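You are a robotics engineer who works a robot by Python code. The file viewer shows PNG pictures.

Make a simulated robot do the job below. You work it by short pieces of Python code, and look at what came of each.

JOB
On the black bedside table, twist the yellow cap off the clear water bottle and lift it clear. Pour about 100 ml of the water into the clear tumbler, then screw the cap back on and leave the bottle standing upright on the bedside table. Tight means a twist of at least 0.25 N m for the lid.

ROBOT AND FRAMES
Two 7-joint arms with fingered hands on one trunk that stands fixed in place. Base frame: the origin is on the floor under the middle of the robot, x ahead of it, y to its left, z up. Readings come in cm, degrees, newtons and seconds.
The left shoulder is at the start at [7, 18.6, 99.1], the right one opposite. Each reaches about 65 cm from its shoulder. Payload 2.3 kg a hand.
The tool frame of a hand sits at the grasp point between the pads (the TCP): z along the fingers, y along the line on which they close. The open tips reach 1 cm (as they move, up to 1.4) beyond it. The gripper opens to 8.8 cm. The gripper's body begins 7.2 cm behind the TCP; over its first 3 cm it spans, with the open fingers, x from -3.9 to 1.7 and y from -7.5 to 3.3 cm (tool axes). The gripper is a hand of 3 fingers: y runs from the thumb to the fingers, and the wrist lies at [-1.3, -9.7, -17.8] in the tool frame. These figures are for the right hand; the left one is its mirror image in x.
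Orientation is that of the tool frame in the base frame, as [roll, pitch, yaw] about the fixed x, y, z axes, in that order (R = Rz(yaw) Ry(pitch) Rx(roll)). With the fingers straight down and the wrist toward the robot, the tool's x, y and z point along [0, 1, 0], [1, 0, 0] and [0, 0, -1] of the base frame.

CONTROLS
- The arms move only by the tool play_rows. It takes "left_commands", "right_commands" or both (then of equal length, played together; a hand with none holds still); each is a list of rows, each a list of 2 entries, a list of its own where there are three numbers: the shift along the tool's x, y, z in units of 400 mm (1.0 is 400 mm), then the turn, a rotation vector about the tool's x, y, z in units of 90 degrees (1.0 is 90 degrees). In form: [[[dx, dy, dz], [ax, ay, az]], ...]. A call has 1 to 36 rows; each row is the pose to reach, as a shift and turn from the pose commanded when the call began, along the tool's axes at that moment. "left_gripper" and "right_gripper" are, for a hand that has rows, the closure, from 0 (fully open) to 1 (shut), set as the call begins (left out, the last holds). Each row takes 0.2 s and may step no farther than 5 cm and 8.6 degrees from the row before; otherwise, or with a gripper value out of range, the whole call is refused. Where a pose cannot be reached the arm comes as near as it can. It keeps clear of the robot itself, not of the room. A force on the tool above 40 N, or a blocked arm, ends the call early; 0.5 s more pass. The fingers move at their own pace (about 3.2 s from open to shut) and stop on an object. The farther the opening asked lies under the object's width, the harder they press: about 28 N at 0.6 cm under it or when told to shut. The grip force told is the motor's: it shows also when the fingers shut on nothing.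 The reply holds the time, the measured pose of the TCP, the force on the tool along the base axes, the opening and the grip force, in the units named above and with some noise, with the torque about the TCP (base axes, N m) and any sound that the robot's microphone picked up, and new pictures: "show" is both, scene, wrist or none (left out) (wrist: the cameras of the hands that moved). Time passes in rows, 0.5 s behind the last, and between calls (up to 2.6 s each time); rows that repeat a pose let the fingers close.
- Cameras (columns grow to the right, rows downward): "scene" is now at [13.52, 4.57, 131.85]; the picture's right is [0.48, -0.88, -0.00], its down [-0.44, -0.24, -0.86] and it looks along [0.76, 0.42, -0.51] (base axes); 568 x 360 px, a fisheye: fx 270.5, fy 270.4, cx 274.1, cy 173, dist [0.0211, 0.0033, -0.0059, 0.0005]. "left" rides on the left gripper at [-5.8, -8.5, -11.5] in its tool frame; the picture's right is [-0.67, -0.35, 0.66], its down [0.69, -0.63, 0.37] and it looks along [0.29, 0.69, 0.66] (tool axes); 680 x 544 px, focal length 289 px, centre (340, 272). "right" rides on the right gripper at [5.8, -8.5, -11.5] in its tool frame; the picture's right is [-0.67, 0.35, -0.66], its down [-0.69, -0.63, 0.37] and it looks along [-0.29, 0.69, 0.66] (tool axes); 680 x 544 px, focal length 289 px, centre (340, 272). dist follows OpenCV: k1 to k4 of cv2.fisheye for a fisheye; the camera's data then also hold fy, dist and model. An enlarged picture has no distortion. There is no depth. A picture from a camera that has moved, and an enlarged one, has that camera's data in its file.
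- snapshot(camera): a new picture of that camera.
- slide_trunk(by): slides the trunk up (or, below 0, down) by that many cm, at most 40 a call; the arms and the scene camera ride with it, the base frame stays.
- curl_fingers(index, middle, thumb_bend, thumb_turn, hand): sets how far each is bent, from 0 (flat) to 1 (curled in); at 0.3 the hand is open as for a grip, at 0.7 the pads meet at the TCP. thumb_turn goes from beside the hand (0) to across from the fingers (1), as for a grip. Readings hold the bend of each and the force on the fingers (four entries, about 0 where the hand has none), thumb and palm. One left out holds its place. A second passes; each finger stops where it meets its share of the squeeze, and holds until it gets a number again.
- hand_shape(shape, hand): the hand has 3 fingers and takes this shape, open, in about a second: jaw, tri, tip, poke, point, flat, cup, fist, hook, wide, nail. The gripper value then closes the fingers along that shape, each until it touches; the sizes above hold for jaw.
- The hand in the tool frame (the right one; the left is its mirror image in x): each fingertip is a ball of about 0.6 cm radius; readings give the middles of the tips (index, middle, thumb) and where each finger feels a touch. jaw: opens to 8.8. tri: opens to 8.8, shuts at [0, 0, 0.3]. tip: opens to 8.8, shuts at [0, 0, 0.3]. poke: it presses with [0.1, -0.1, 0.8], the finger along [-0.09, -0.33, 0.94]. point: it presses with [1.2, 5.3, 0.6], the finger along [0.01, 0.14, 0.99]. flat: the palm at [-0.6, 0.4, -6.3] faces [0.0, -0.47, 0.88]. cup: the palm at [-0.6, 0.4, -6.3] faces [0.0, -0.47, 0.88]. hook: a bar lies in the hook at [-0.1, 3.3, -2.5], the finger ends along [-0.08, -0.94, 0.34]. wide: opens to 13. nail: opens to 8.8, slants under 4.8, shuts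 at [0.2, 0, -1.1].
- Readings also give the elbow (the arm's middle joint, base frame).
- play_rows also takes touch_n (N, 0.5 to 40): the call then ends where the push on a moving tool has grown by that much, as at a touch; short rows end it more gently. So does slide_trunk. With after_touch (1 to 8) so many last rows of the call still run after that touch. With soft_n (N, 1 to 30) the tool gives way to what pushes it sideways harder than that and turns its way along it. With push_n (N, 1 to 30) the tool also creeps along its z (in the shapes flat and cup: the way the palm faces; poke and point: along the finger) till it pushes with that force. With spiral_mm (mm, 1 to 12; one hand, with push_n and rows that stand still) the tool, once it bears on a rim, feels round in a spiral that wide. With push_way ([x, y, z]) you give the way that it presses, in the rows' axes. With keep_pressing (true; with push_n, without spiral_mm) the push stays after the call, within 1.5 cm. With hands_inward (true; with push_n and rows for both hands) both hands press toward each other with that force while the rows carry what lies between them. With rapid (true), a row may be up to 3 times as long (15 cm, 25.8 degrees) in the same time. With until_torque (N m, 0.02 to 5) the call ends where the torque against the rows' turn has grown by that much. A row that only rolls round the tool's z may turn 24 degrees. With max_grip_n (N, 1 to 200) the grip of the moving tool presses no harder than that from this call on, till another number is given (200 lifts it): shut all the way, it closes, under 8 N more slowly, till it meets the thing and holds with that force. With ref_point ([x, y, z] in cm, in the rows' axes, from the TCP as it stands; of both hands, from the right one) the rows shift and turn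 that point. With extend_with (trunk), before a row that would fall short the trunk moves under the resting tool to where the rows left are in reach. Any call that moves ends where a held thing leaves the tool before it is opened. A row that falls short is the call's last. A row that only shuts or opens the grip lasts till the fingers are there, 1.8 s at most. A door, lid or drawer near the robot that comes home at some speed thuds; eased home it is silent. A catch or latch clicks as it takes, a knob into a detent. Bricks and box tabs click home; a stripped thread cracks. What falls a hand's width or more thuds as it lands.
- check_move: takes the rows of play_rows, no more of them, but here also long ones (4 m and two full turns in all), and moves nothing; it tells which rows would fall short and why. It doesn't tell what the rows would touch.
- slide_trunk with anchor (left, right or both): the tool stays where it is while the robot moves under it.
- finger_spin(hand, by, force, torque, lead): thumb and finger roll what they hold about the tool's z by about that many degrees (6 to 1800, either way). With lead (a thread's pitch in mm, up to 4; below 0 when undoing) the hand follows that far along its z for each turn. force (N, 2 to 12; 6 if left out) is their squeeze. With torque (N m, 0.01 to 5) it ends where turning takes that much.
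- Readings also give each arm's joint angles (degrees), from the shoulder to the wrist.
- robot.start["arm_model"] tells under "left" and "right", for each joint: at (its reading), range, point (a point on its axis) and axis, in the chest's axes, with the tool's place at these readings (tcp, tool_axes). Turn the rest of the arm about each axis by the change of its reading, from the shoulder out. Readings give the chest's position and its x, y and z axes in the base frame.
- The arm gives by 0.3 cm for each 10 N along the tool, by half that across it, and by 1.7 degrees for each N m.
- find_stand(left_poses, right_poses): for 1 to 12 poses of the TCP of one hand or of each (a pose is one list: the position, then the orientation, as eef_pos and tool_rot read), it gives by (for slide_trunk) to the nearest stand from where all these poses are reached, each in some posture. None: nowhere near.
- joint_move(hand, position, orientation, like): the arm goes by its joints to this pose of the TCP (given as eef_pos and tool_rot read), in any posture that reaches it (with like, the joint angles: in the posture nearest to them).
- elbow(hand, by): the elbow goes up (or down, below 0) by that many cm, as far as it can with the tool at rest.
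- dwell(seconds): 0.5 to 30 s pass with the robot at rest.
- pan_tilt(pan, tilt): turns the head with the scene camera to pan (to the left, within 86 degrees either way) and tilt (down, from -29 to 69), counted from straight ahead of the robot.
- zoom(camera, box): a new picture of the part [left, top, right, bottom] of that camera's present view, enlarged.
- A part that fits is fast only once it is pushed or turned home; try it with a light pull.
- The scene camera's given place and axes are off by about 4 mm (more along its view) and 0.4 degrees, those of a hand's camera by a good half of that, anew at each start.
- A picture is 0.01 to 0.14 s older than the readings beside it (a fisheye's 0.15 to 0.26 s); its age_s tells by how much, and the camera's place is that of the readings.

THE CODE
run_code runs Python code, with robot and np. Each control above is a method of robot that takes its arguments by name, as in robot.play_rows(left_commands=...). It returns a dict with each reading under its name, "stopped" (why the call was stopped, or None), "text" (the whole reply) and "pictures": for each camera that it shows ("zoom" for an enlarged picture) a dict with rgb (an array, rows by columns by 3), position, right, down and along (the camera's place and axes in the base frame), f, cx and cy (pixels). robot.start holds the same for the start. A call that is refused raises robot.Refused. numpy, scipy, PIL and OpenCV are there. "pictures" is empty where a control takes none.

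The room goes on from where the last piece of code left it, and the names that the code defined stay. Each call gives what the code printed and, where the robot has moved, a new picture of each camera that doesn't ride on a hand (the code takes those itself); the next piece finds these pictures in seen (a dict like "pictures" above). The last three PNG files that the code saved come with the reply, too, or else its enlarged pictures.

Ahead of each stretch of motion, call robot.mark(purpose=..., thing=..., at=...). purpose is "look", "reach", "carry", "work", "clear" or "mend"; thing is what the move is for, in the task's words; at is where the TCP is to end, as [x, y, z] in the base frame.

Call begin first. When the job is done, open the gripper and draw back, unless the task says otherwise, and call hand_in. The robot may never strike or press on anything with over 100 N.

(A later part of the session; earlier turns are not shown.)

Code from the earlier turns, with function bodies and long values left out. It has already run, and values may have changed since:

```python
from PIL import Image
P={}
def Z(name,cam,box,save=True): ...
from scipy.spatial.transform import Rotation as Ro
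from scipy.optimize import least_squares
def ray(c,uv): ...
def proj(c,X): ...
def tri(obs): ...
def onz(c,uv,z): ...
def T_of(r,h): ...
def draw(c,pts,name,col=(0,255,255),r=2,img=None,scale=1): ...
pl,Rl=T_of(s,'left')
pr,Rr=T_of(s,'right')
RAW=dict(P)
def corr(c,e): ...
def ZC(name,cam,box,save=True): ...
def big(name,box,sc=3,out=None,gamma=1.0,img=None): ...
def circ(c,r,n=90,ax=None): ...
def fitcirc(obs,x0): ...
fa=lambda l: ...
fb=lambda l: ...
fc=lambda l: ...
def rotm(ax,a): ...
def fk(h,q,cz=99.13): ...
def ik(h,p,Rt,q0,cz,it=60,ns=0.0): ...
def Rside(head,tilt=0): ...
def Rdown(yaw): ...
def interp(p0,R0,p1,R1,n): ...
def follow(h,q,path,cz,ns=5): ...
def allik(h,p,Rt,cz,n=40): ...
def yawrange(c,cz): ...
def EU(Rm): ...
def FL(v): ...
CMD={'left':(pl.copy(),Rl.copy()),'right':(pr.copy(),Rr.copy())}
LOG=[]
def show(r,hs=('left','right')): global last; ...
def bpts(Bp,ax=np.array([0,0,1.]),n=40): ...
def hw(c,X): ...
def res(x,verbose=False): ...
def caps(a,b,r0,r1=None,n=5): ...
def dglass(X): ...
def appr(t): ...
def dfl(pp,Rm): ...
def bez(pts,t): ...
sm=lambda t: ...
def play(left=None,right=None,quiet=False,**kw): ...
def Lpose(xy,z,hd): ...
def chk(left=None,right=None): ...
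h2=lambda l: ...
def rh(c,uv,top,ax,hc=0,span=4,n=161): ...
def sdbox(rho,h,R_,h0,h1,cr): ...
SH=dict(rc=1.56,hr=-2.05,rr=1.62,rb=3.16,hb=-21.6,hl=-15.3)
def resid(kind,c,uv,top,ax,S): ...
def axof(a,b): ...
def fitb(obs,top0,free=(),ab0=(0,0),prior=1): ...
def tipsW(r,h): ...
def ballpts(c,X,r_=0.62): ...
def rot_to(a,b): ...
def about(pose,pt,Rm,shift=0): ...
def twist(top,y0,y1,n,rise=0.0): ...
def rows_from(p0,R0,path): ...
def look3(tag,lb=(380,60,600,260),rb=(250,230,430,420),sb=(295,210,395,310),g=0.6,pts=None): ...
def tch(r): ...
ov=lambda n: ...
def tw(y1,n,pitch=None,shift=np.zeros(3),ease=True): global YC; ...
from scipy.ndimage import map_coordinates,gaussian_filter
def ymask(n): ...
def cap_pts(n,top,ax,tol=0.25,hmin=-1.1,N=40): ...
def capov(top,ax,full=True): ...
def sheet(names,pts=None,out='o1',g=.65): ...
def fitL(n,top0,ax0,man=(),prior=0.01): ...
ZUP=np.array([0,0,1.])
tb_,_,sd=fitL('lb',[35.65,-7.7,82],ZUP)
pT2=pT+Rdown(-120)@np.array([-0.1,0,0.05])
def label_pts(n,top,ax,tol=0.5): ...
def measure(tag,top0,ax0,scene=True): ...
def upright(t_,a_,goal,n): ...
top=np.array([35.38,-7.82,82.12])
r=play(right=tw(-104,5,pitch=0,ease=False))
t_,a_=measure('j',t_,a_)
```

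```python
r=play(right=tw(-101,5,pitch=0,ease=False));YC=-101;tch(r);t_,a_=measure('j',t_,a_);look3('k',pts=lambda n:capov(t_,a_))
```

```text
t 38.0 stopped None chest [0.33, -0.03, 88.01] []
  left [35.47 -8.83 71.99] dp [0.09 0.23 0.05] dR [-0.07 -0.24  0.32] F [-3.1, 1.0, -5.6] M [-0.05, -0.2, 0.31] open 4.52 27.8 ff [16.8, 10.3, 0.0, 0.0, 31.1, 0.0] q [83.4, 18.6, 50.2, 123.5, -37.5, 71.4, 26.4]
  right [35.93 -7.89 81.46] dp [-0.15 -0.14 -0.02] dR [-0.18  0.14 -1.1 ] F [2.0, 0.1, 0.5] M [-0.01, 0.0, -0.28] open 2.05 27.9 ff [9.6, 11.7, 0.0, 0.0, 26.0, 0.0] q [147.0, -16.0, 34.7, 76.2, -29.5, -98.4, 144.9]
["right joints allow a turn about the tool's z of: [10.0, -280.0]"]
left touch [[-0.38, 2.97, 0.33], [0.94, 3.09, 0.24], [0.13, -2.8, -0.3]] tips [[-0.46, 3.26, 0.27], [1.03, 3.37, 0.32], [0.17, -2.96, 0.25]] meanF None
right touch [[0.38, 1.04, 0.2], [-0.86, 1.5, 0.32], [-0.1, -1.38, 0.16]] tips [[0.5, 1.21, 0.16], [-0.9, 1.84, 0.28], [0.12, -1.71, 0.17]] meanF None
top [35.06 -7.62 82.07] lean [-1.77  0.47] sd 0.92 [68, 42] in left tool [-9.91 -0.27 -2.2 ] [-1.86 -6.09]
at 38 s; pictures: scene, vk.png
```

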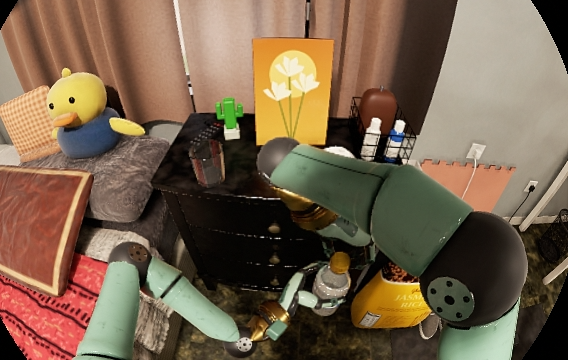

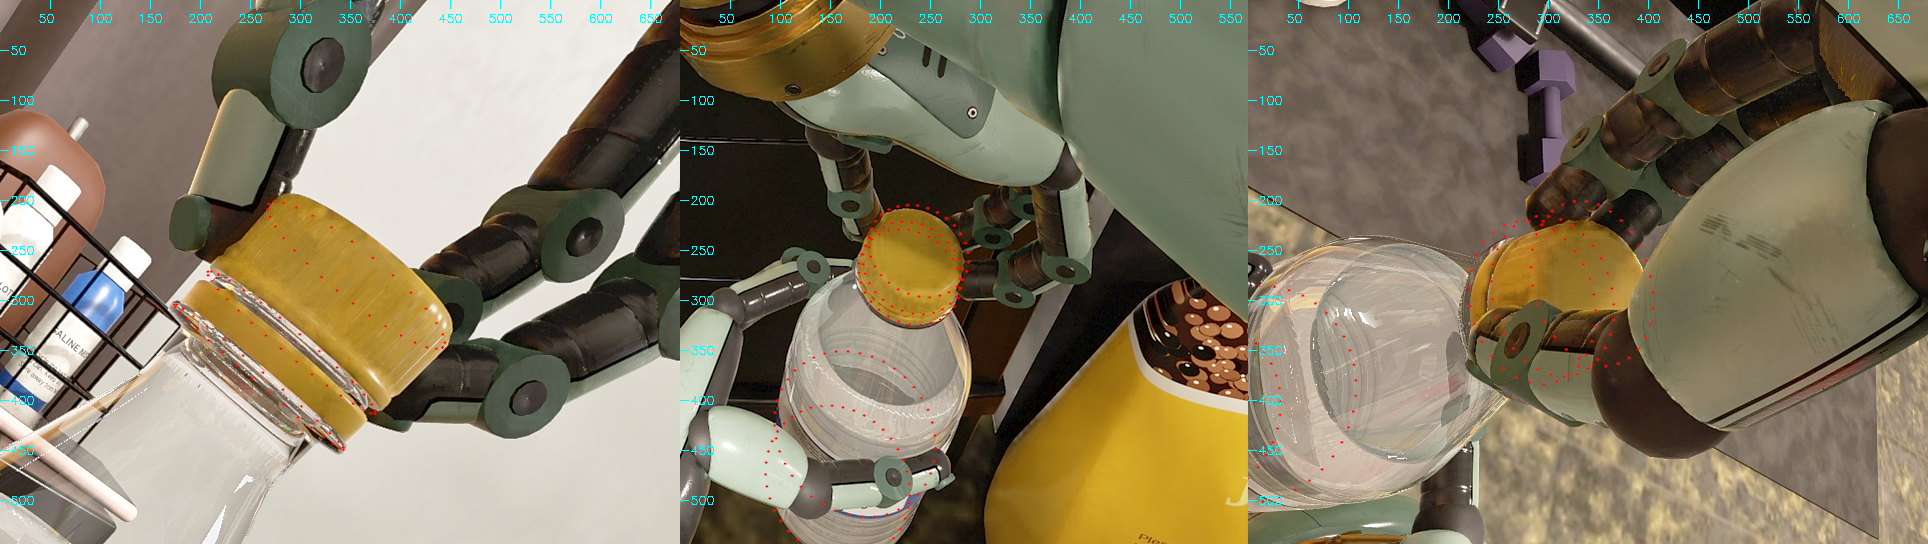

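```python
def c3(t):
    t=np.array(t)[:,:2];A=2*(t[1:]-t[0]);b=(t[1:]**2).sum(1)-(t[0]**2).sum();c=np.linalg.solve(A,b);return c,np.linalg.norm(t[0]-c).round(2)
CAMT={}
for h,n,(p_,R_) in(('left','L0',(pl,Rl)),('right','R0',(pr,Rr))):
    c=corr(RAW[n],np.zeros(6));CAMT[h]=(R_.T@(c['position']-p_),R_.T@np.stack([c['right'],c['down'],c['along']],1))
def toolfromcam(n,h):
    c=corr(RAW[n],np.zeros(6));R_=np.stack([c['right'],c['down'],c['along']],1)@CAMT[h][1].T;return c['position']-R_@CAMT[h][0],R_
def inhand(n,x0=(-.3,0),z=-0.35):
    p_,R_=toolfromcam(n,'right');x=np.array(x0,float);a=-R_[:,2]
    for tol in(.5,.2,.08):
        pts=cap_pts(n,p_+R_@np.r_[x,z],a,tol,hmin=-0.9)
        so=least_squares(lambda x:[resid('cap',n,uv,p_+R_@np.r_[x,z],a,SH) for uv in pts],x,loss='soft_l1');x=so.x
    return x,len(pts),np.std(so.fun).round(2)
for n,ck in(('rb',21.4),('rc',23.5),('rg',31.5),('rh',35.2),('rj',36.8),('rk',38.0)):
    r=[r for r in LOG if r['clock']==ck][0];print(n,inhand(n),c3(r['right_fingertips']),c3(r['right_touch']) if r.get('right_touch') else None,toolfromcam(n,'right')[0]-r['right_eef_pos'])
def unwrap(n,top,ax):
    u=np.cross([0,1.,0],ax);u/=np.linalg.norm(u);v=np.cross(ax,u);th=np.radians(np.arange(40,200,.25));hs=np.arange(-.15,-2.1,-.01)
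    X=top+hs[:,None,None]*ax+1.56*(np.cos(th)[None,:,None]*u+np.sin(th)[None,:,None]*v);uv=proj(n,X.reshape(-1,3))
    g=map_coordinates(P[n]['rgb'][...,0].astype(float),[uv[:,1],uv[:,0]],order=1).reshape(len(hs),-1)
    g=gaussian_filter(g,1.5);g=g/gaussian_filter(g,(4,40));return np.clip(128+(g-1)*1500,0,255).astype(np.uint8)
U=[]
for n,t0 in(('lb',tb_),('lmh',[35.31,-7.76,82.02]),('lk',[35.06,-7.62,82.07])):
    tt,aa,_=fitL(n,t0,ZUP,prior=.03);U.append(unwrap(n,tt,aa))
Image.fromarray(np.vstack(U)).save('o1.png')
```

```text
rb (array([-0.03, -0.02]), 59, np.float64(0.82)) (array([-0.18,  0.01]), np.float64(3.11)) None [-0.09  0.24  0.2 ]
rc (array([-0.33, -0.12]), 44, np.float64(1.33)) (array([-0.42, -0.09]), np.float64(1.9)) (array([-0.21, -0.05]), np.float64(1.62)) [-0.14  0.32  0.03]
rg (array([-0.3,  0.1]), 45, np.float64(1.73)) (array([-0.38,  0.01]), np.float64(2.92)) None [0.1  0.24 0.12]
rh (array([-0.52, -0.17]), 39, np.float64(1.43)) (array([-0.45, -0.06]), np.float64(1.84)) (array([-0.3 , -0.08]), np.float64(1.56)) [0.1  0.23 0.12]
rj (array([-0.6 , -0.26]), 38, np.float64(1.25)) (array([-0.46, -0.15]), np.float64(1.86)) (array([-0.61, -0.2 ]), np.float64(1.57)) [-0.05  0.1   0.16]
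rk (array([-0.89, -0.18]), 31, np.float64(1.41)) (array([-0.93, -0.09]), np.float64(1.93)) (array([-0.71, -0.  ]), np.float64(1.51)) [-0.11  0.29  0.15]
at 38 s; pictures: o1.png
```

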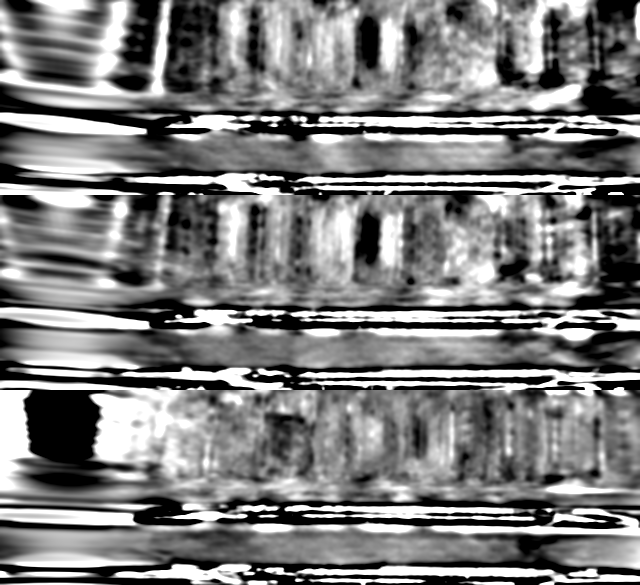

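```python
pT3=pT2+Rdown(-120)@np.array([-0.45,0,0.0]);a0=CMD['right'][0]
robot.mark(purpose='mend',thing='yellow cap',at=FL(pT3))
ts=np.linspace(0,1,8)[1:]
rp=[(a0+(pT3-a0)*sm(t)**2,Rdown(-101-19*sm(t)**2)) for t in ts]
r=play(right=rp,right_gripper=0.5);YC=-120;tch(r);t_,a_=measure('l',[35.35,-7.6,82.05],ZUP);look3('l',pts=lambda n:capov(t_,a_));print(inhand('rl',(0.1,0)))
```

```text
t 39.9 stopped None chest [0.57, -0.02, 88.23] []
  left [35.47 -8.85 71.99] dp [0.09 0.21 0.05] dR [-0.06  0.18 -0.06] F [-0.2, 0.0, -5.2] M [-0.06, -0.03, 0.0] open 4.53 27.8 ff [19.0, 9.3, 0.0, 0.0, 28.1, 0.0] q [83.6, 18.8, 50.1, 123.3, -37.6, 70.5, 26.9]
  right [35.43 -7.69 81.43] dp [-0.2  -0.09 -0.05] dR [ 0.04 -0.14 -0.8 ] F [0.1, 0.2, 1.1] M [-0.04, 0.02, -0.01] open 4.36 0.0 ff [0.0, 0.0, 0.0, 0.0, 0.0, 0.0] q [141.5, -15.8, 32.5, 68.1, -22.9, -106.1, 158.8]
["right joints allow a turn about the tool's z of: [20.0, -320.0]"]
left touch [[-0.39, 2.97, 0.07], [0.98, 3.08, 0.28], [-0.01, -2.84, -0.27]] tips [[-0.46, 3.26, 0.27], [1.03, 3.37, 0.32], [-0.01, -3.03, 0.16]] meanF None
right touch None tips [[0.55, 2.75, 0.32], [-0.94, 2.82, 0.32], [0.04, -2.92, 0.12]] meanF None
top [35.52 -7.84 82.24] lean [0.74 0.16] sd 0.32 [41, 45] in left tool [-10.11   0.08  -1.97] [ 0.16 -5.52]
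(array([-0.01, -0.03]), 61, np.float64(1.02))
at 40 s; pictures: scene, vl.png
```

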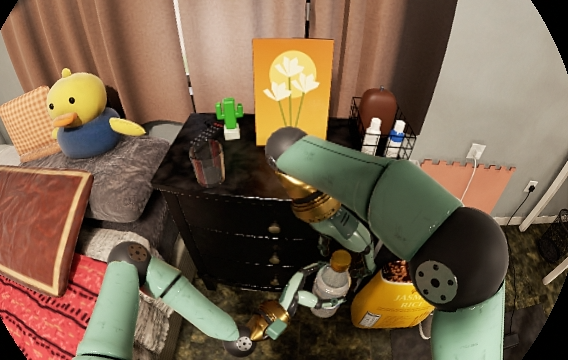

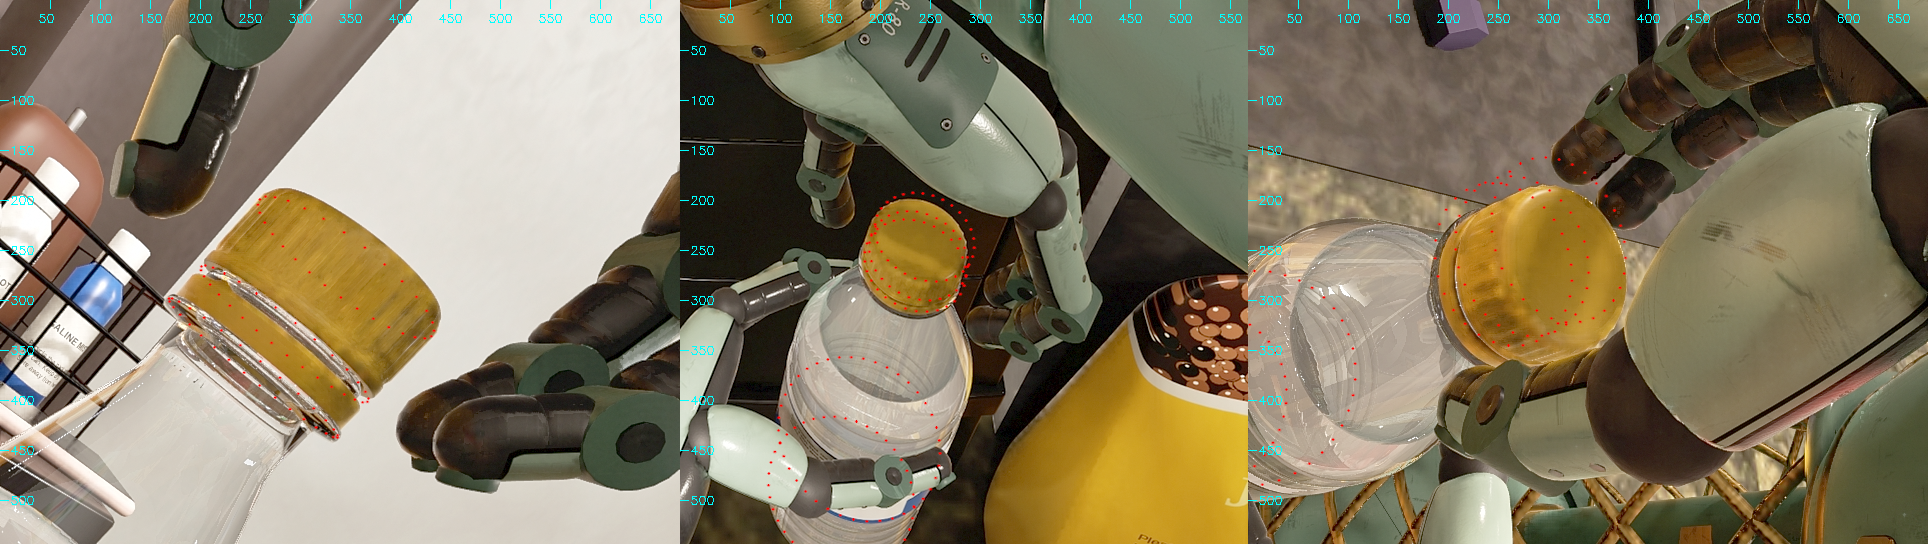

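```python
a0,R0_=CMD['right'];a1=a0+R0_@np.array([-0.33,-0.03,-0.08])
r=play(right=[(a1,R0_)]*6,right_gripper=1.0);tch(r);t_,a_=measure('m',t_,a_);look3('m');print(inhand('rm',(0,0)),c3(r['right_fingertips']))
```

```text
t 41.5 stopped None chest [0.58, -0.02, 88.23] []
  left [35.48 -8.85 71.99] dp [0.1  0.21 0.05] dR [-0.06  0.18 -0.06] F [-0.3, -0.1, -4.8] M [-0.03, 0.0, -0.02] open 4.53 28.1 ff [18.9, 9.2, 0.1, 0.0, 27.9, 0.1] q [83.7, 18.8, 50.1, 123.3, -37.6, 70.4, 27.0]
  right [35.19 -7.46 81.62] dp [-0.17 -0.06  0.06] dR [ 0.12 -0.19 -0.6 ] F [0.4, -0.3, -0.5] M [-0.03, -0.01, 0.03] open 2.47 19.5 ff [7.0, 3.3, 0.0, 0.1, 10.5, 0.1] q [142.1, -16.0, 32.8, 68.6, -22.5, -106.1, 159.1]
["right joints allow a turn about the tool's z of: [20.0, -320.0]"]
left touch [[-0.36, 3.0, 0.13], [1.04, 3.09, 0.17], [-0.02, -2.81, -0.19]] tips [[-0.46, 3.26, 0.27], [1.03, 3.37, 0.32], [-0.01, -3.03, 0.16]] meanF [0.14, 0.1, -4.74]
right touch [[0.38, 1.52, 0.32], [-0.67, 0.99, 0.33], [-0.03, -1.63, 0.2]] tips [[0.49, 1.74, 0.32], [-1.01, 1.25, 0.29], [0.03, -2.0, 0.22]] meanF [0.16, -0.12, 0.2]
top [35.59 -7.84 82.26] lean [1.14 0.16] sd 0.44 [49, 45] in left tool [-10.13   0.14  -1.96] [ 0.56 -5.47]
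(array([ 0.36, -0.12]), 66, np.float64(1.29)) (array([ 0.27, -0.13]), np.float64(1.88))
at 41 s; pictures: scene, vm.png
```

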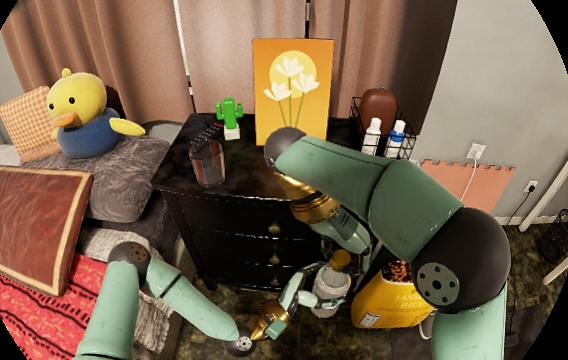

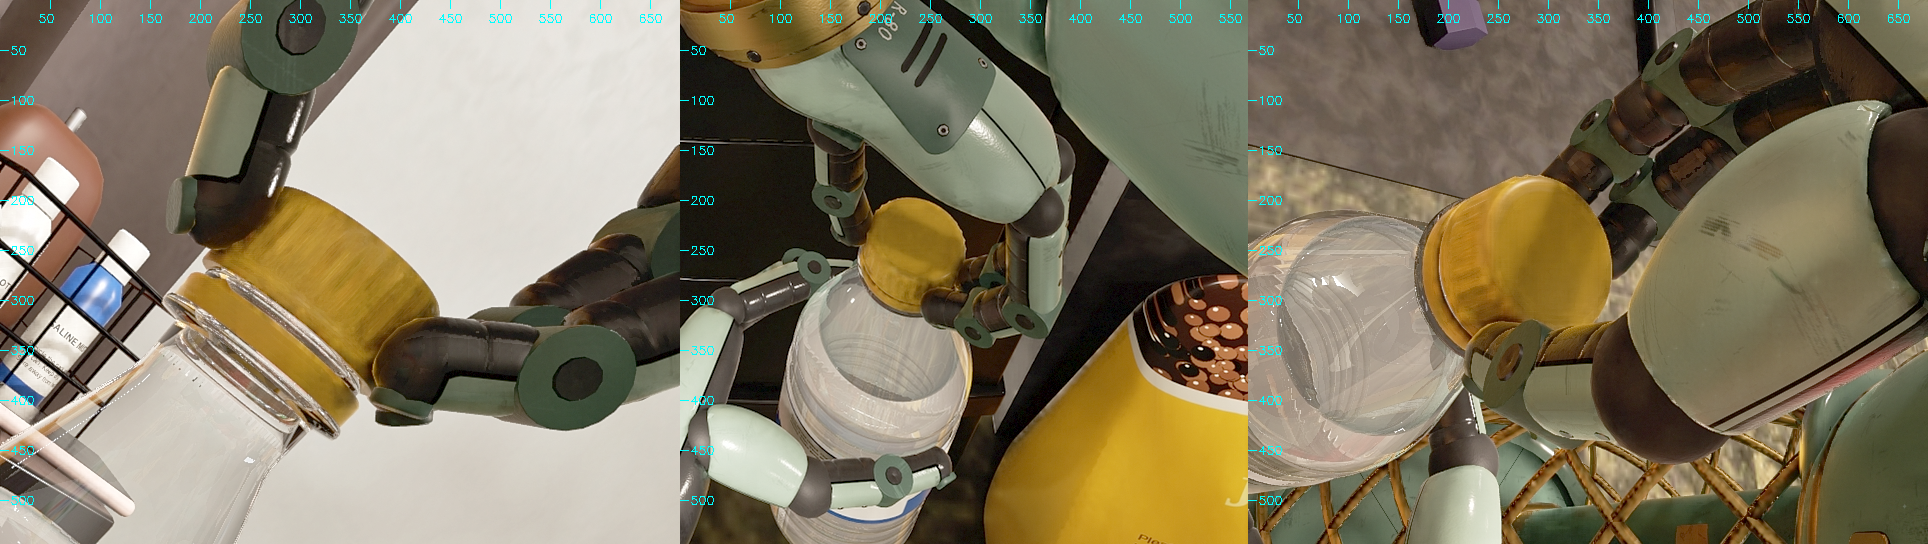

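```python
a0,R0_=CMD['right'];a1=a0+R0_@np.array([0.33,-0.04,0.05])
r=play(right=[(a0,R0_),((a0+a1)/2,R0_),(a1,R0_)],right_gripper=0.6);tch(r);look3('n');x,_,_=inhand('rn',(0,0));print(x)
if abs(x[0]-0.02)<0.1:
    r=play(right=[(a1,R0_)]*7,right_gripper=1.0);tch(r);t_,a_=measure('m',t_,a_);look3('m');print(inhand('rm',(0,0)),c3(r['right_fingertips']))
```

```text
t 43.2 stopped None chest [0.59, -0.02, 88.23] []
  left [35.5  -8.85 71.97] dp [0.12 0.21 0.03] dR [-0.06  0.18 -0.06] F [0.4, -0.2, -4.1] M [-0.09, -0.03, 0.02] open 4.53 27.7 ff [18.6, 10.1, 0.0, 0.0, 28.4, 0.0] q [83.6, 18.8, 50.1, 123.3, -37.6, 70.5, 26.9]
  right [35.65 -7.59 81.54] dp [-0.02 -0.05  0.03] dR [ 0.04 -0.14 -0.6 ] F [0.3, -0.1, 0.0] M [-0.02, 0.0, -0.02] open 3.46 0.0 ff [0.1, 0.0, 0.0, 0.1, 0.0, 0.1] q [141.2, -16.1, 32.3, 67.1, -22.9, -106.5, 158.4]
["right joints allow a turn about the tool's z of: [20.0, -300.0]"]
left touch [[-0.48, 2.97, 0.15], [0.98, 3.1, 0.21], [0.04, -2.7, -0.28]] tips [[-0.46, 3.26, 0.27], [1.03, 3.37, 0.32], [0.06, -2.88, 0.22]] meanF None
right touch None tips [[0.48, 2.31, 0.33], [-1.02, 2.36, 0.28], [0.01, -2.45, 0.19]] meanF None
[-0.08  0.08]
t 45.4 stopped None chest [0.58, -0.02, 88.23] []
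  left [35.48 -8.84 71.99] dp [0.1  0.22 0.05] dR [-0.04  0.08 -0.06] F [-1.3, 0.1, -4.5] M [-0.11, 0.0, 0.01] open 4.52 28.1 ff [18.0, 10.5, 0.0, 0.0, 28.8, 0.1] q [83.6, 18.8, 50.1, 123.3, -37.7, 70.5, 26.9]
  right [35.64 -7.59 81.53] dp [-0.03 -0.05  0.02] dR [ 0.12 -0.19 -0.6 ] F [0.5, -0.1, -0.4] M [-0.01, -0.02, -0.02] open 2.22 20.1 ff [11.3, 7.5, 0.1, 0.0, 18.5, 0.1] q [141.2, -16.1, 32.3, 67.2, -22.9, -106.5, 158.5]
["right joints allow a turn about the tool's z of: [20.0, -300.0]"]
left touch [[-0.41, 2.99, 0.11], [1.01, 3.07, 0.2], [0.13, -2.84, -0.31]] tips [[-0.46, 3.26, 0.27], [1.03, 3.37, 0.32], [0.06, -2.88, 0.22]] meanF [-0.24, 0.23, -4.56]
right touch [[0.39, 1.43, 0.27], [-0.94, 1.51, 0.33], [-0.12, -1.53, 0.22]] tips [[0.59, 1.74, 0.23], [-1.01, 1.74, 0.33], [0.01, -1.79, 0.22]] meanF [-0.08, -0.28, 0.09]
top [35.27 -7.68 82.21] lean [-0.62  0.97] sd 0.52 [67, 42] in left tool [-10.06  -0.14  -2.15] [-0.98 -6.51]
(array([-0.25,  0.02]), 45, np.float64(1.12)) (array([-0.21,  0.06]), np.float64(1.86))
at 45 s; pictures: scene, vn.png, vm.png
```

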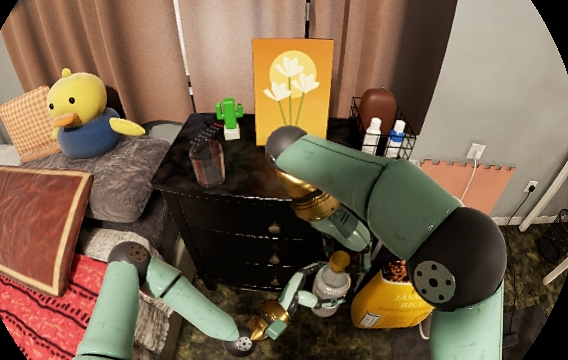

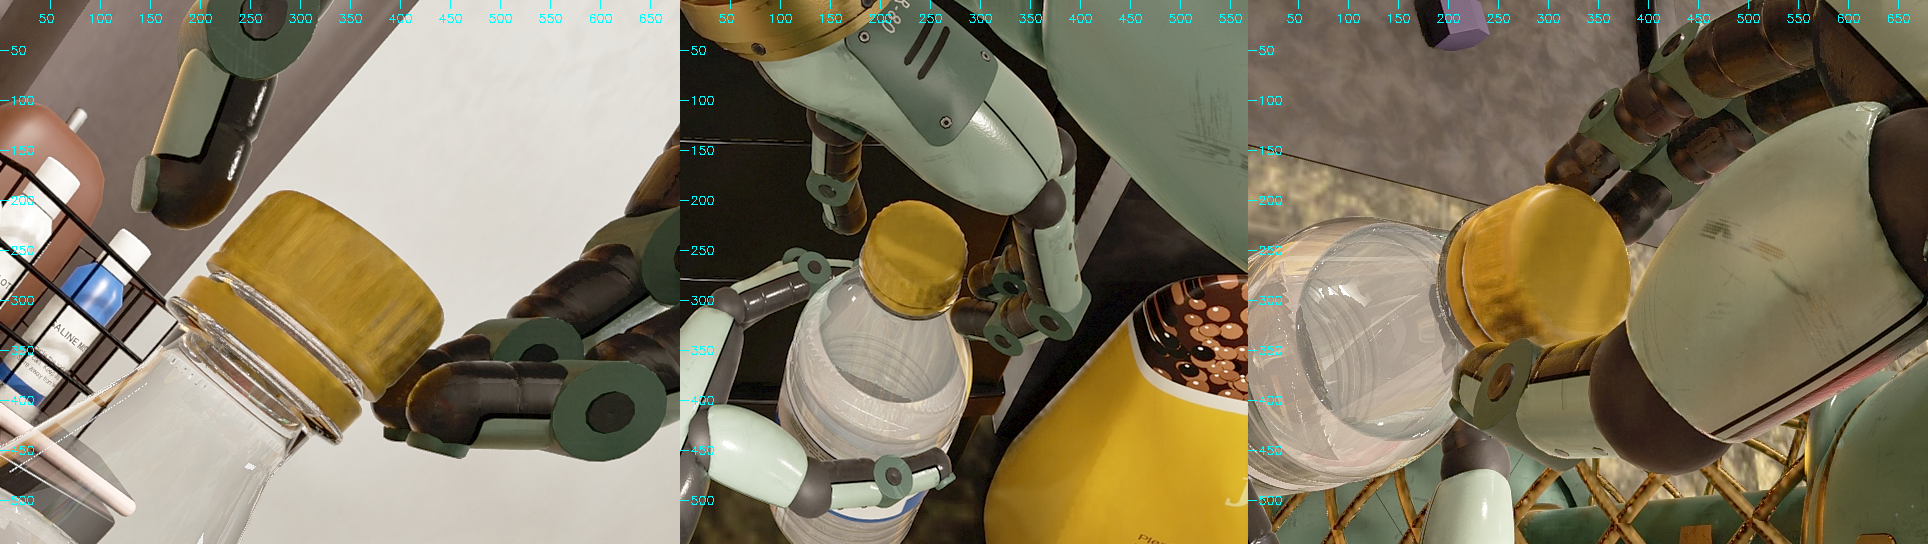

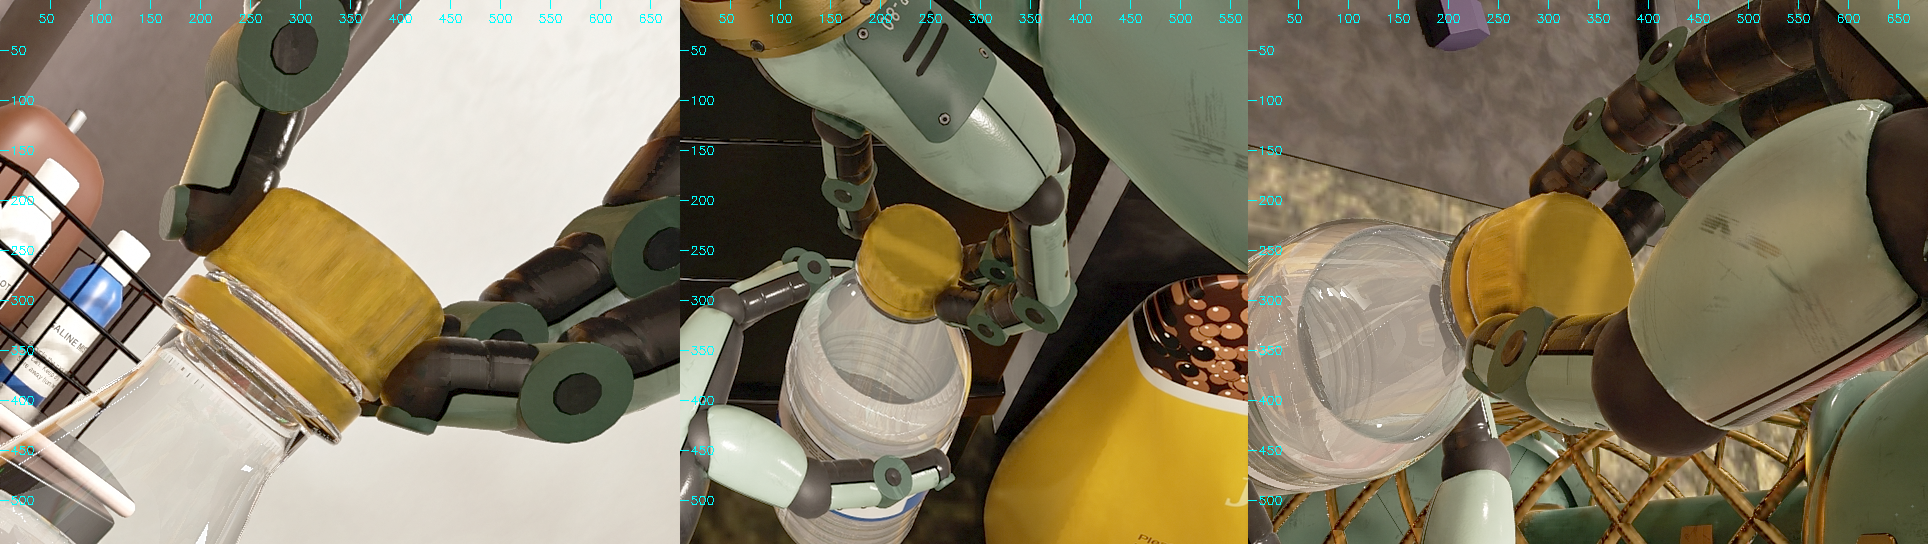

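```python
robot.mark(purpose='work',thing='yellow cap',at=FL(CMD['right'][0]))
ct_=np.array([-0.22,0.04,-0.3])
def st(tag):
    global t_,a_
    tch(last);t_,a_=measure(tag,t_,a_);look3(tag);print('cap in right',inhand('r'+tag,ct_[:2]),c3(last['right_fingertips']))
r=play(right=tw(-108,6,pitch=0,shift=[-0.55,0,0],ease=False));YC=-108;st('o')
```

```text
t 47.0 stopped None chest [0.56, -0.02, 88.23] []
  left [35.43 -8.86 71.98] dp [0.05 0.2  0.04] dR [ 0.14 -0.32  0.32] F [-3.5, 0.2, -5.7] M [-0.05, -0.28, 0.15] open 4.52 27.8 ff [16.3, 10.2, 0.0, 0.0, 30.3, 0.1] q [83.3, 18.5, 50.1, 123.3, -37.8, 71.2, 26.6]
  right [34.95 -7.56 81.54] dp [-0.18 -0.07  0.03] dR [-0.03 -0.41 -0.6 ] F [3.6, 0.6, 0.3] M [0.03, -0.01, -0.11] open 2.07 28.5 ff [17.4, 9.8, 0.1, 0.1, 27.1, 0.0] q [146.4, -15.6, 35.6, 76.0, -27.2, -100.5, 151.7]
["right joints allow a turn about the tool's z of: [30.0, -320.0]"]
left touch [[-0.46, 3.04, 0.19], [0.88, 3.07, 0.22], [0.19, -2.83, -0.25]] tips [[-0.51, 3.27, 0.29], [0.88, 3.39, 0.32], [0.15, -3.0, 0.11]] meanF None
right touch [[0.35, 1.5, 0.45], [-0.88, 1.42, 0.31], [0.19, -1.47, 0.23]] tips [[0.47, 1.76, 0.31], [-1.01, 1.54, 0.29], [0.13, -1.76, 0.18]] meanF None
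top [34.81 -7.59 82.15] lean [-2.83  0.6 ] sd 0.46 [52, 42] in left tool [-9.99 -0.45 -2.33] [-2.8  -6.57]
cap in right (array([-0.06, -0.01]), 44, np.float64(1.0)) (array([-0.03,  0.03]), np.float64(1.8))
at 47 s; pictures: scene, vo.png
```

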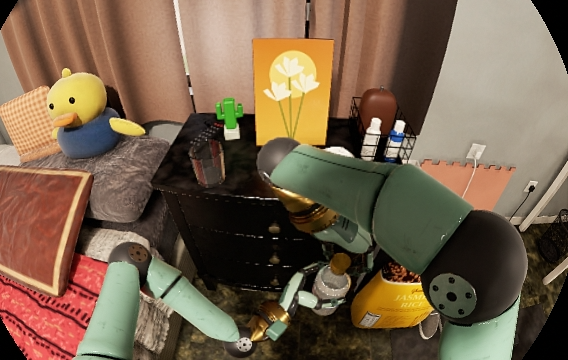

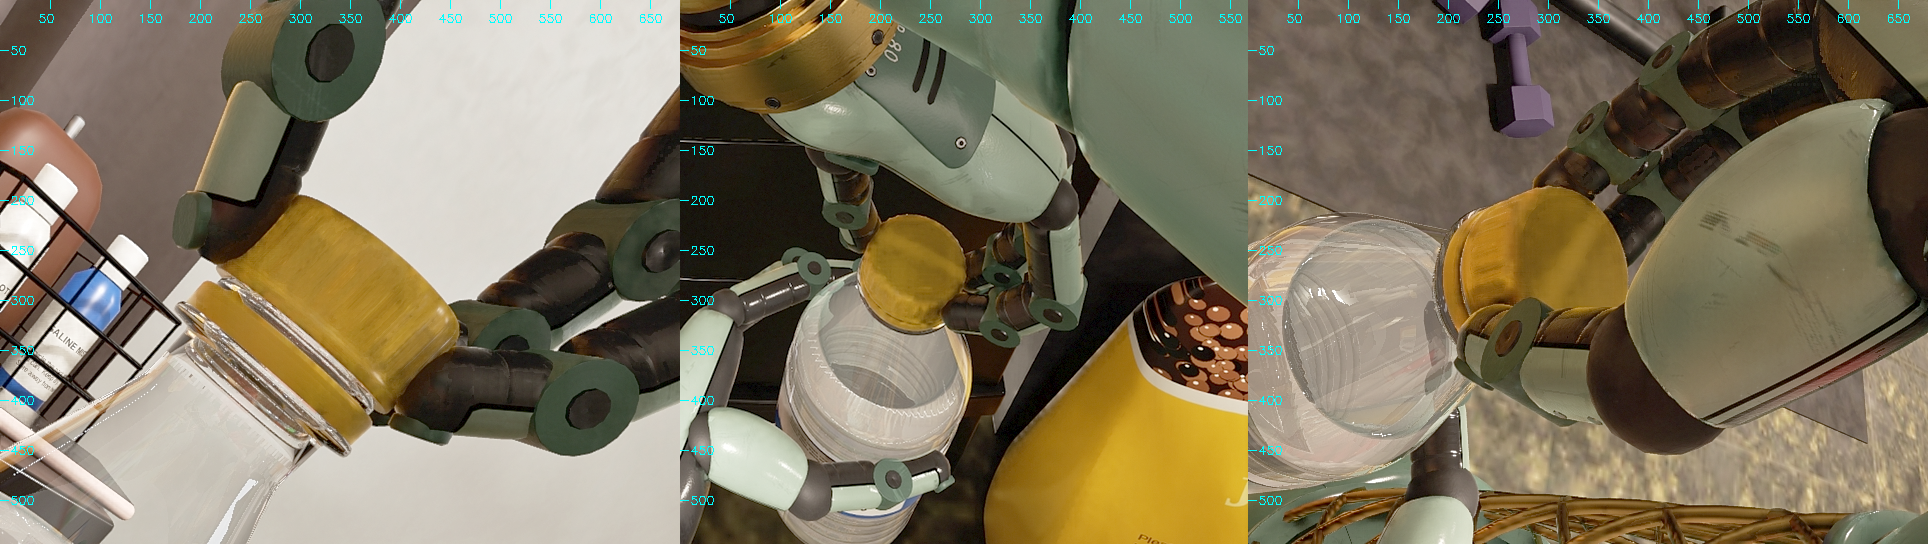

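```python
ct_=np.array([-0.08,0.0,-0.3])
r=play(right=tw(-94,6,pitch=0,shift=[0.2,0,0],ease=False));YC=-94;st('p')
```

```text
t 48.7 stopped None chest [0.55, -0.02, 88.19] []
  left [35.43 -8.85 71.98] dp [0.05 0.21 0.04] dR [ 0.06 -0.43  0.51] F [-4.6, 1.3, -5.0] M [-0.04, -0.34, 0.36] open 4.53 28.1 ff [15.8, 10.3, 0.0, 0.0, 31.5, 0.0] q [83.2, 18.4, 50.2, 123.4, -37.5, 71.7, 26.2]
  right [35.28 -7.64 81.6 ] dp [-0.05 -0.17  0.09] dR [-0.22 -0.28 -1.4 ] F [4.5, 0.7, 0.3] M [0.01, -0.01, -0.27] open 2.04 28.0 ff [18.5, 17.1, 0.1, 0.1, 27.5, 0.0] q [149.3, -13.3, 40.1, 82.7, -34.2, -95.6, 145.0]
["right joints allow a turn about the tool's z of: [50.0, -300.0]"]
left touch [[-0.53, 2.88, 0.25], [0.95, 3.18, 0.22], [-0.01, -2.83, -0.46]] tips [[-0.56, 3.27, 0.23], [0.88, 3.39, 0.32], [0.05, -3.01, 0.2]] meanF None
right touch [[0.41, 1.54, 0.38], [-0.9, 1.47, 0.28], [0.12, -1.34, 0.25]] tips [[0.47, 1.87, 0.38], [-1.1, 1.7, 0.25], [0.27, -1.72, 0.23]] meanF None
top [35.2  -7.95 82.29] lean [-0.43 -1.36] sd 1.26 [66, 42] in left tool [-10.17  -0.09  -1.91] [-0.6  -4.21]
cap in right (array([-0.21,  0.01]), 40, np.float64(1.45)) (array([-0.13,  0.1 ]), np.float64(1.87))
at 49 s; pictures: scene, vp.png
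```

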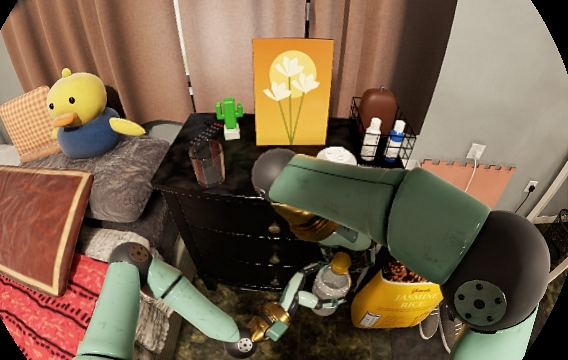

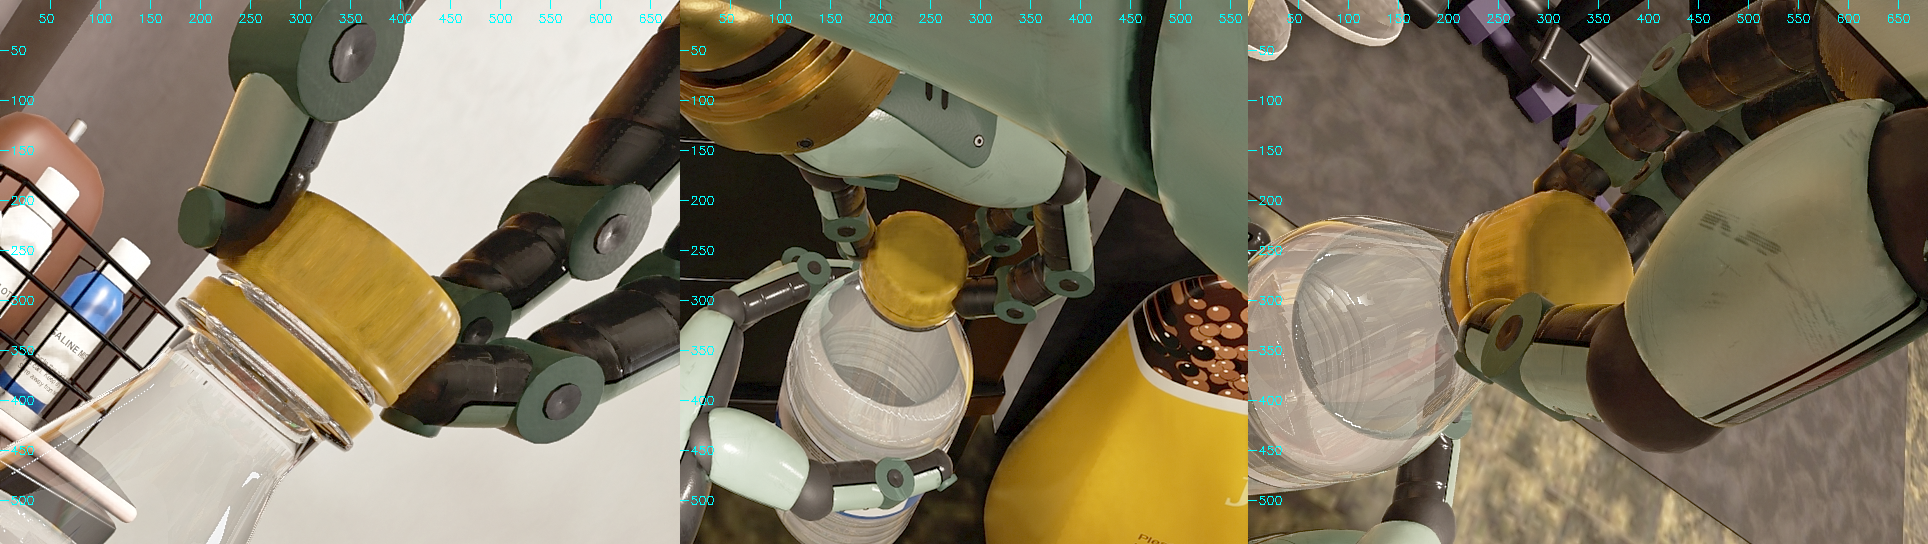

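```python
r=play(right=tw(-84,5,pitch=0,ease=False));YC=-84;st('q')
Image.fromarray(np.hstack([big(n,(140,200,400,460),2,None,.6) for n in('lm','lp','lq')])).save('o1.png')
```

```text
t 50.2 stopped None chest [0.54, -0.02, 88.19] []
  left [35.33 -8.87 71.95] dp [-0.05  0.19  0.01] dR [ 0.29 -0.78 -0.01] F [-6.9, 1.3, -3.9] M [-0.01, -0.49, 0.04] open 4.53 27.7 ff [15.5, 9.6, 0.1, 0.0, 31.2, 0.0] q [83.5, 18.6, 49.9, 123.4, -38.1, 71.2, 26.3]
  right [35.23 -7.57 81.5 ] dp [-0.1  -0.11 -0.01] dR [-0.2  -0.02 -0.7 ] F [5.2, -1.3, -0.7] M [-0.19, -0.05, 0.05] open 1.94 28.3 ff [14.4, 16.0, 0.0, 0.1, 21.3, 0.0] q [152.1, -11.5, 42.4, 88.8, -38.5, -90.6, 139.1]
["right joints allow a turn about the tool's z of: [60.0, -290.0]"]
left touch [[-0.56, 2.87, 0.2], [0.86, 3.03, 0.25], [0.18, -2.92, -0.34]] tips [[-0.58, 3.18, 0.28], [0.93, 3.25, 0.32], [0.24, -3.06, 0.16]] meanF None
right touch [[0.83, 0.68, 0.17], [-0.64, 1.86, 0.4], [-1.1, -1.15, 0.03]] tips [[1.03, 0.68, 0.05], [-0.73, 2.17, 0.36], [-1.19, -1.56, -0.01]] meanF None
top [30.15 -5.41 83.32] lean [-16.75   5.48] sd 0.05 [0, 36] in left tool [-10.94  -4.59  -5.23] [-15.49 -13.04]
cap in right (array([-0.75,  0.42]), 24, np.float64(1.9)) (array([-0.81,  0.29]), np.float64(1.88))
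at 50 s; pictures: scene, vq.png, o1.png
```

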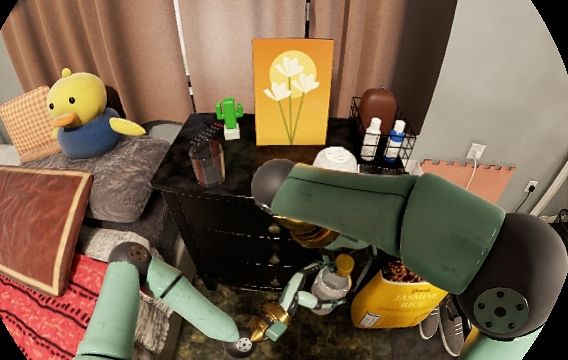

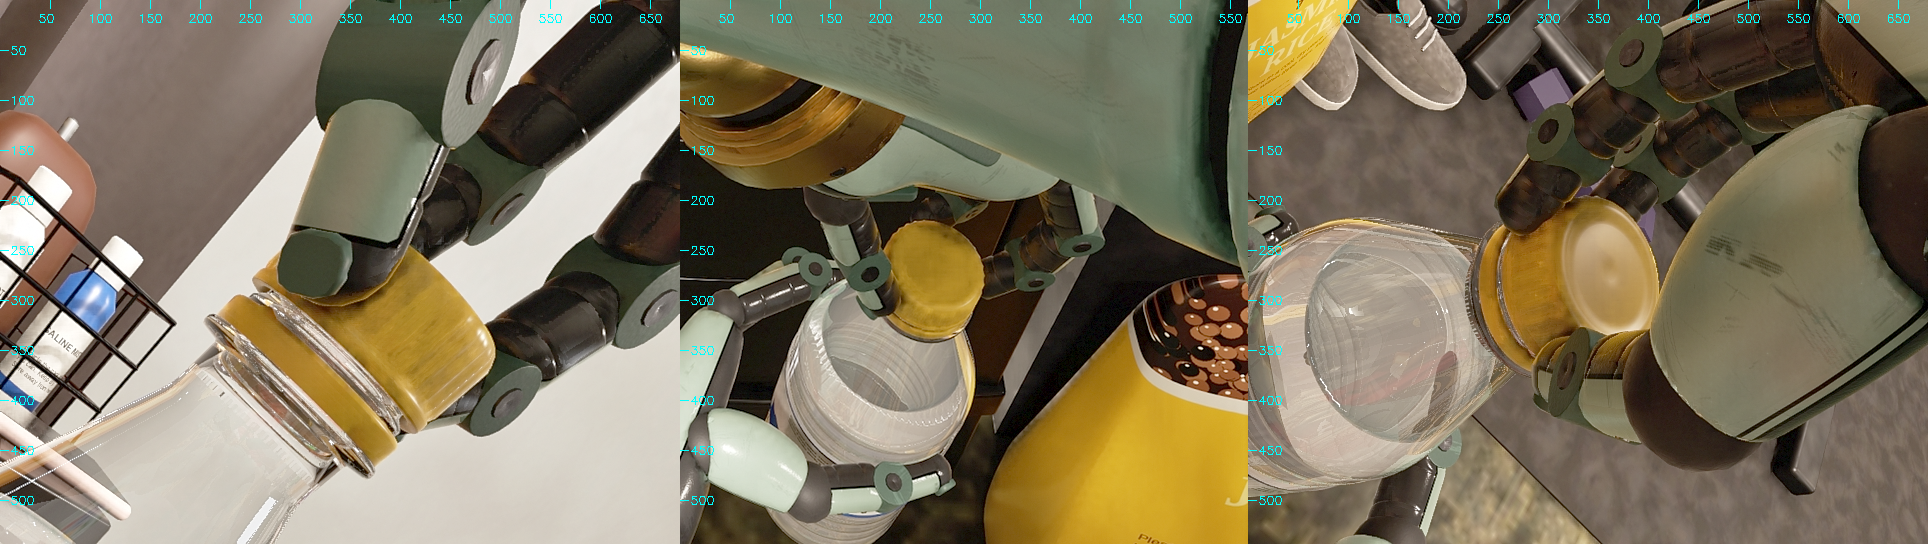

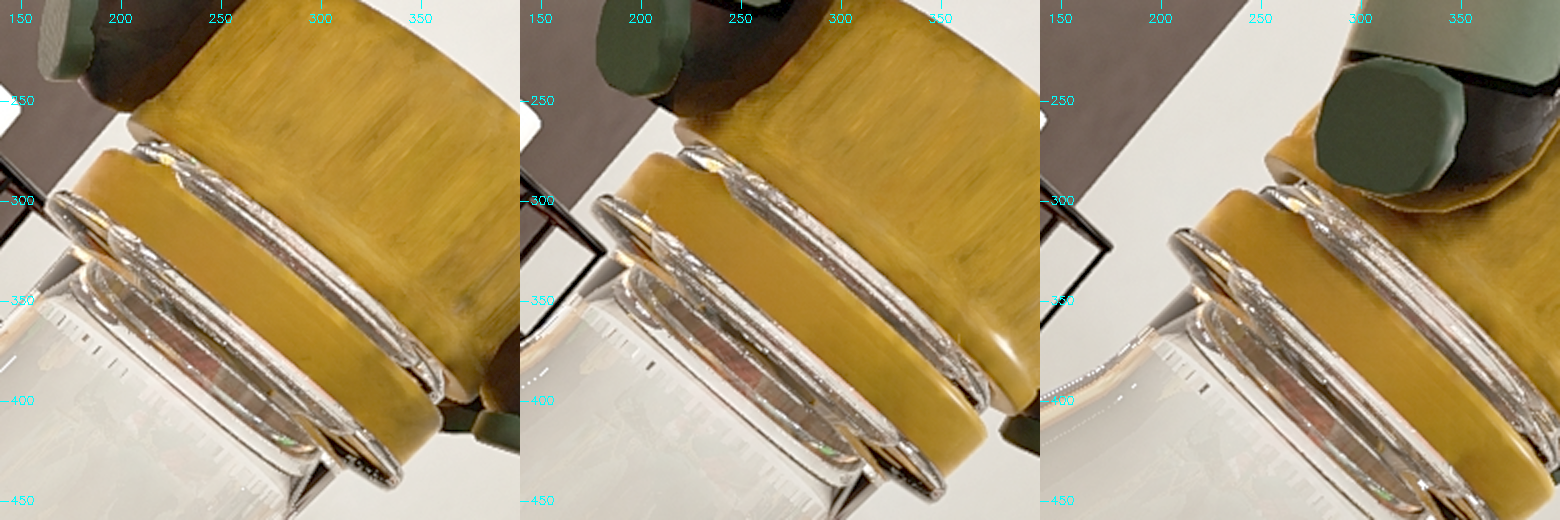

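```python
t_,a_=np.array([35.3,-7.7,82.3]),ZUP
r=play(right=tw(-50,6,shift=[0.6,0,0.05],ease=False));YC=-50;st('r')
```

```text
t 51.8 stopped None chest [0.52, -0.07, 88.19] []
  left [35.43 -9.02 72.09] dp [0.05 0.04 0.15] dR [ 0.28 -0.68 -0.  ] F [-3.8, -1.6, -4.8] M [0.04, -0.41, 0.1] open 4.53 28.0 ff [16.6, 8.2, 0.0, 0.1, 28.8, 0.0] q [83.5, 18.5, 50.0, 123.2, -37.9, 71.0, 26.5]
  right [35.65 -7.53 81.61] dp [-0.26 -0.12  0.02] dR [ 0.08  0.06 -0.4 ] F [4.1, 1.0, -0.5] M [0.06, 0.0, -0.02] open 1.94 27.6 ff [17.3, 14.5, 0.0, 0.1, 22.8, 0.0] q [158.1, -1.1, 48.6, 107.3, -55.4, -74.4, 122.4]
["right joints allow a turn about the tool's z of: [90.0, -220.0]"]
left touch [[-0.38, 2.88, 0.17], [1.04, 2.9, 0.23], [-0.19, -3.02, -0.32]] tips [[-0.4, 3.08, 0.29], [0.96, 3.24, 0.31], [-0.13, -3.27, 0.22]] meanF None
right touch [[0.1, 1.32, 0.33], [-0.86, 1.53, 0.26], [0.3, -1.25, 0.23]] tips [[0.33, 1.47, 0.3], [-0.92, 1.78, 0.28], [0.47, -1.55, 0.16]] meanF None
top [35.45 -8.19 82.39] lean [ 1.64 -2.1 ] sd 0.72 [49, 42] in left tool [-10.16   0.18  -1.83] [ 1.64 -3.39]
cap in right (array([0.1 , 0.43]), 13, np.float64(1.75)) (array([-0.72, -0.09]), np.float64(1.88))
at 52 s; pictures: scene, vr.png
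```

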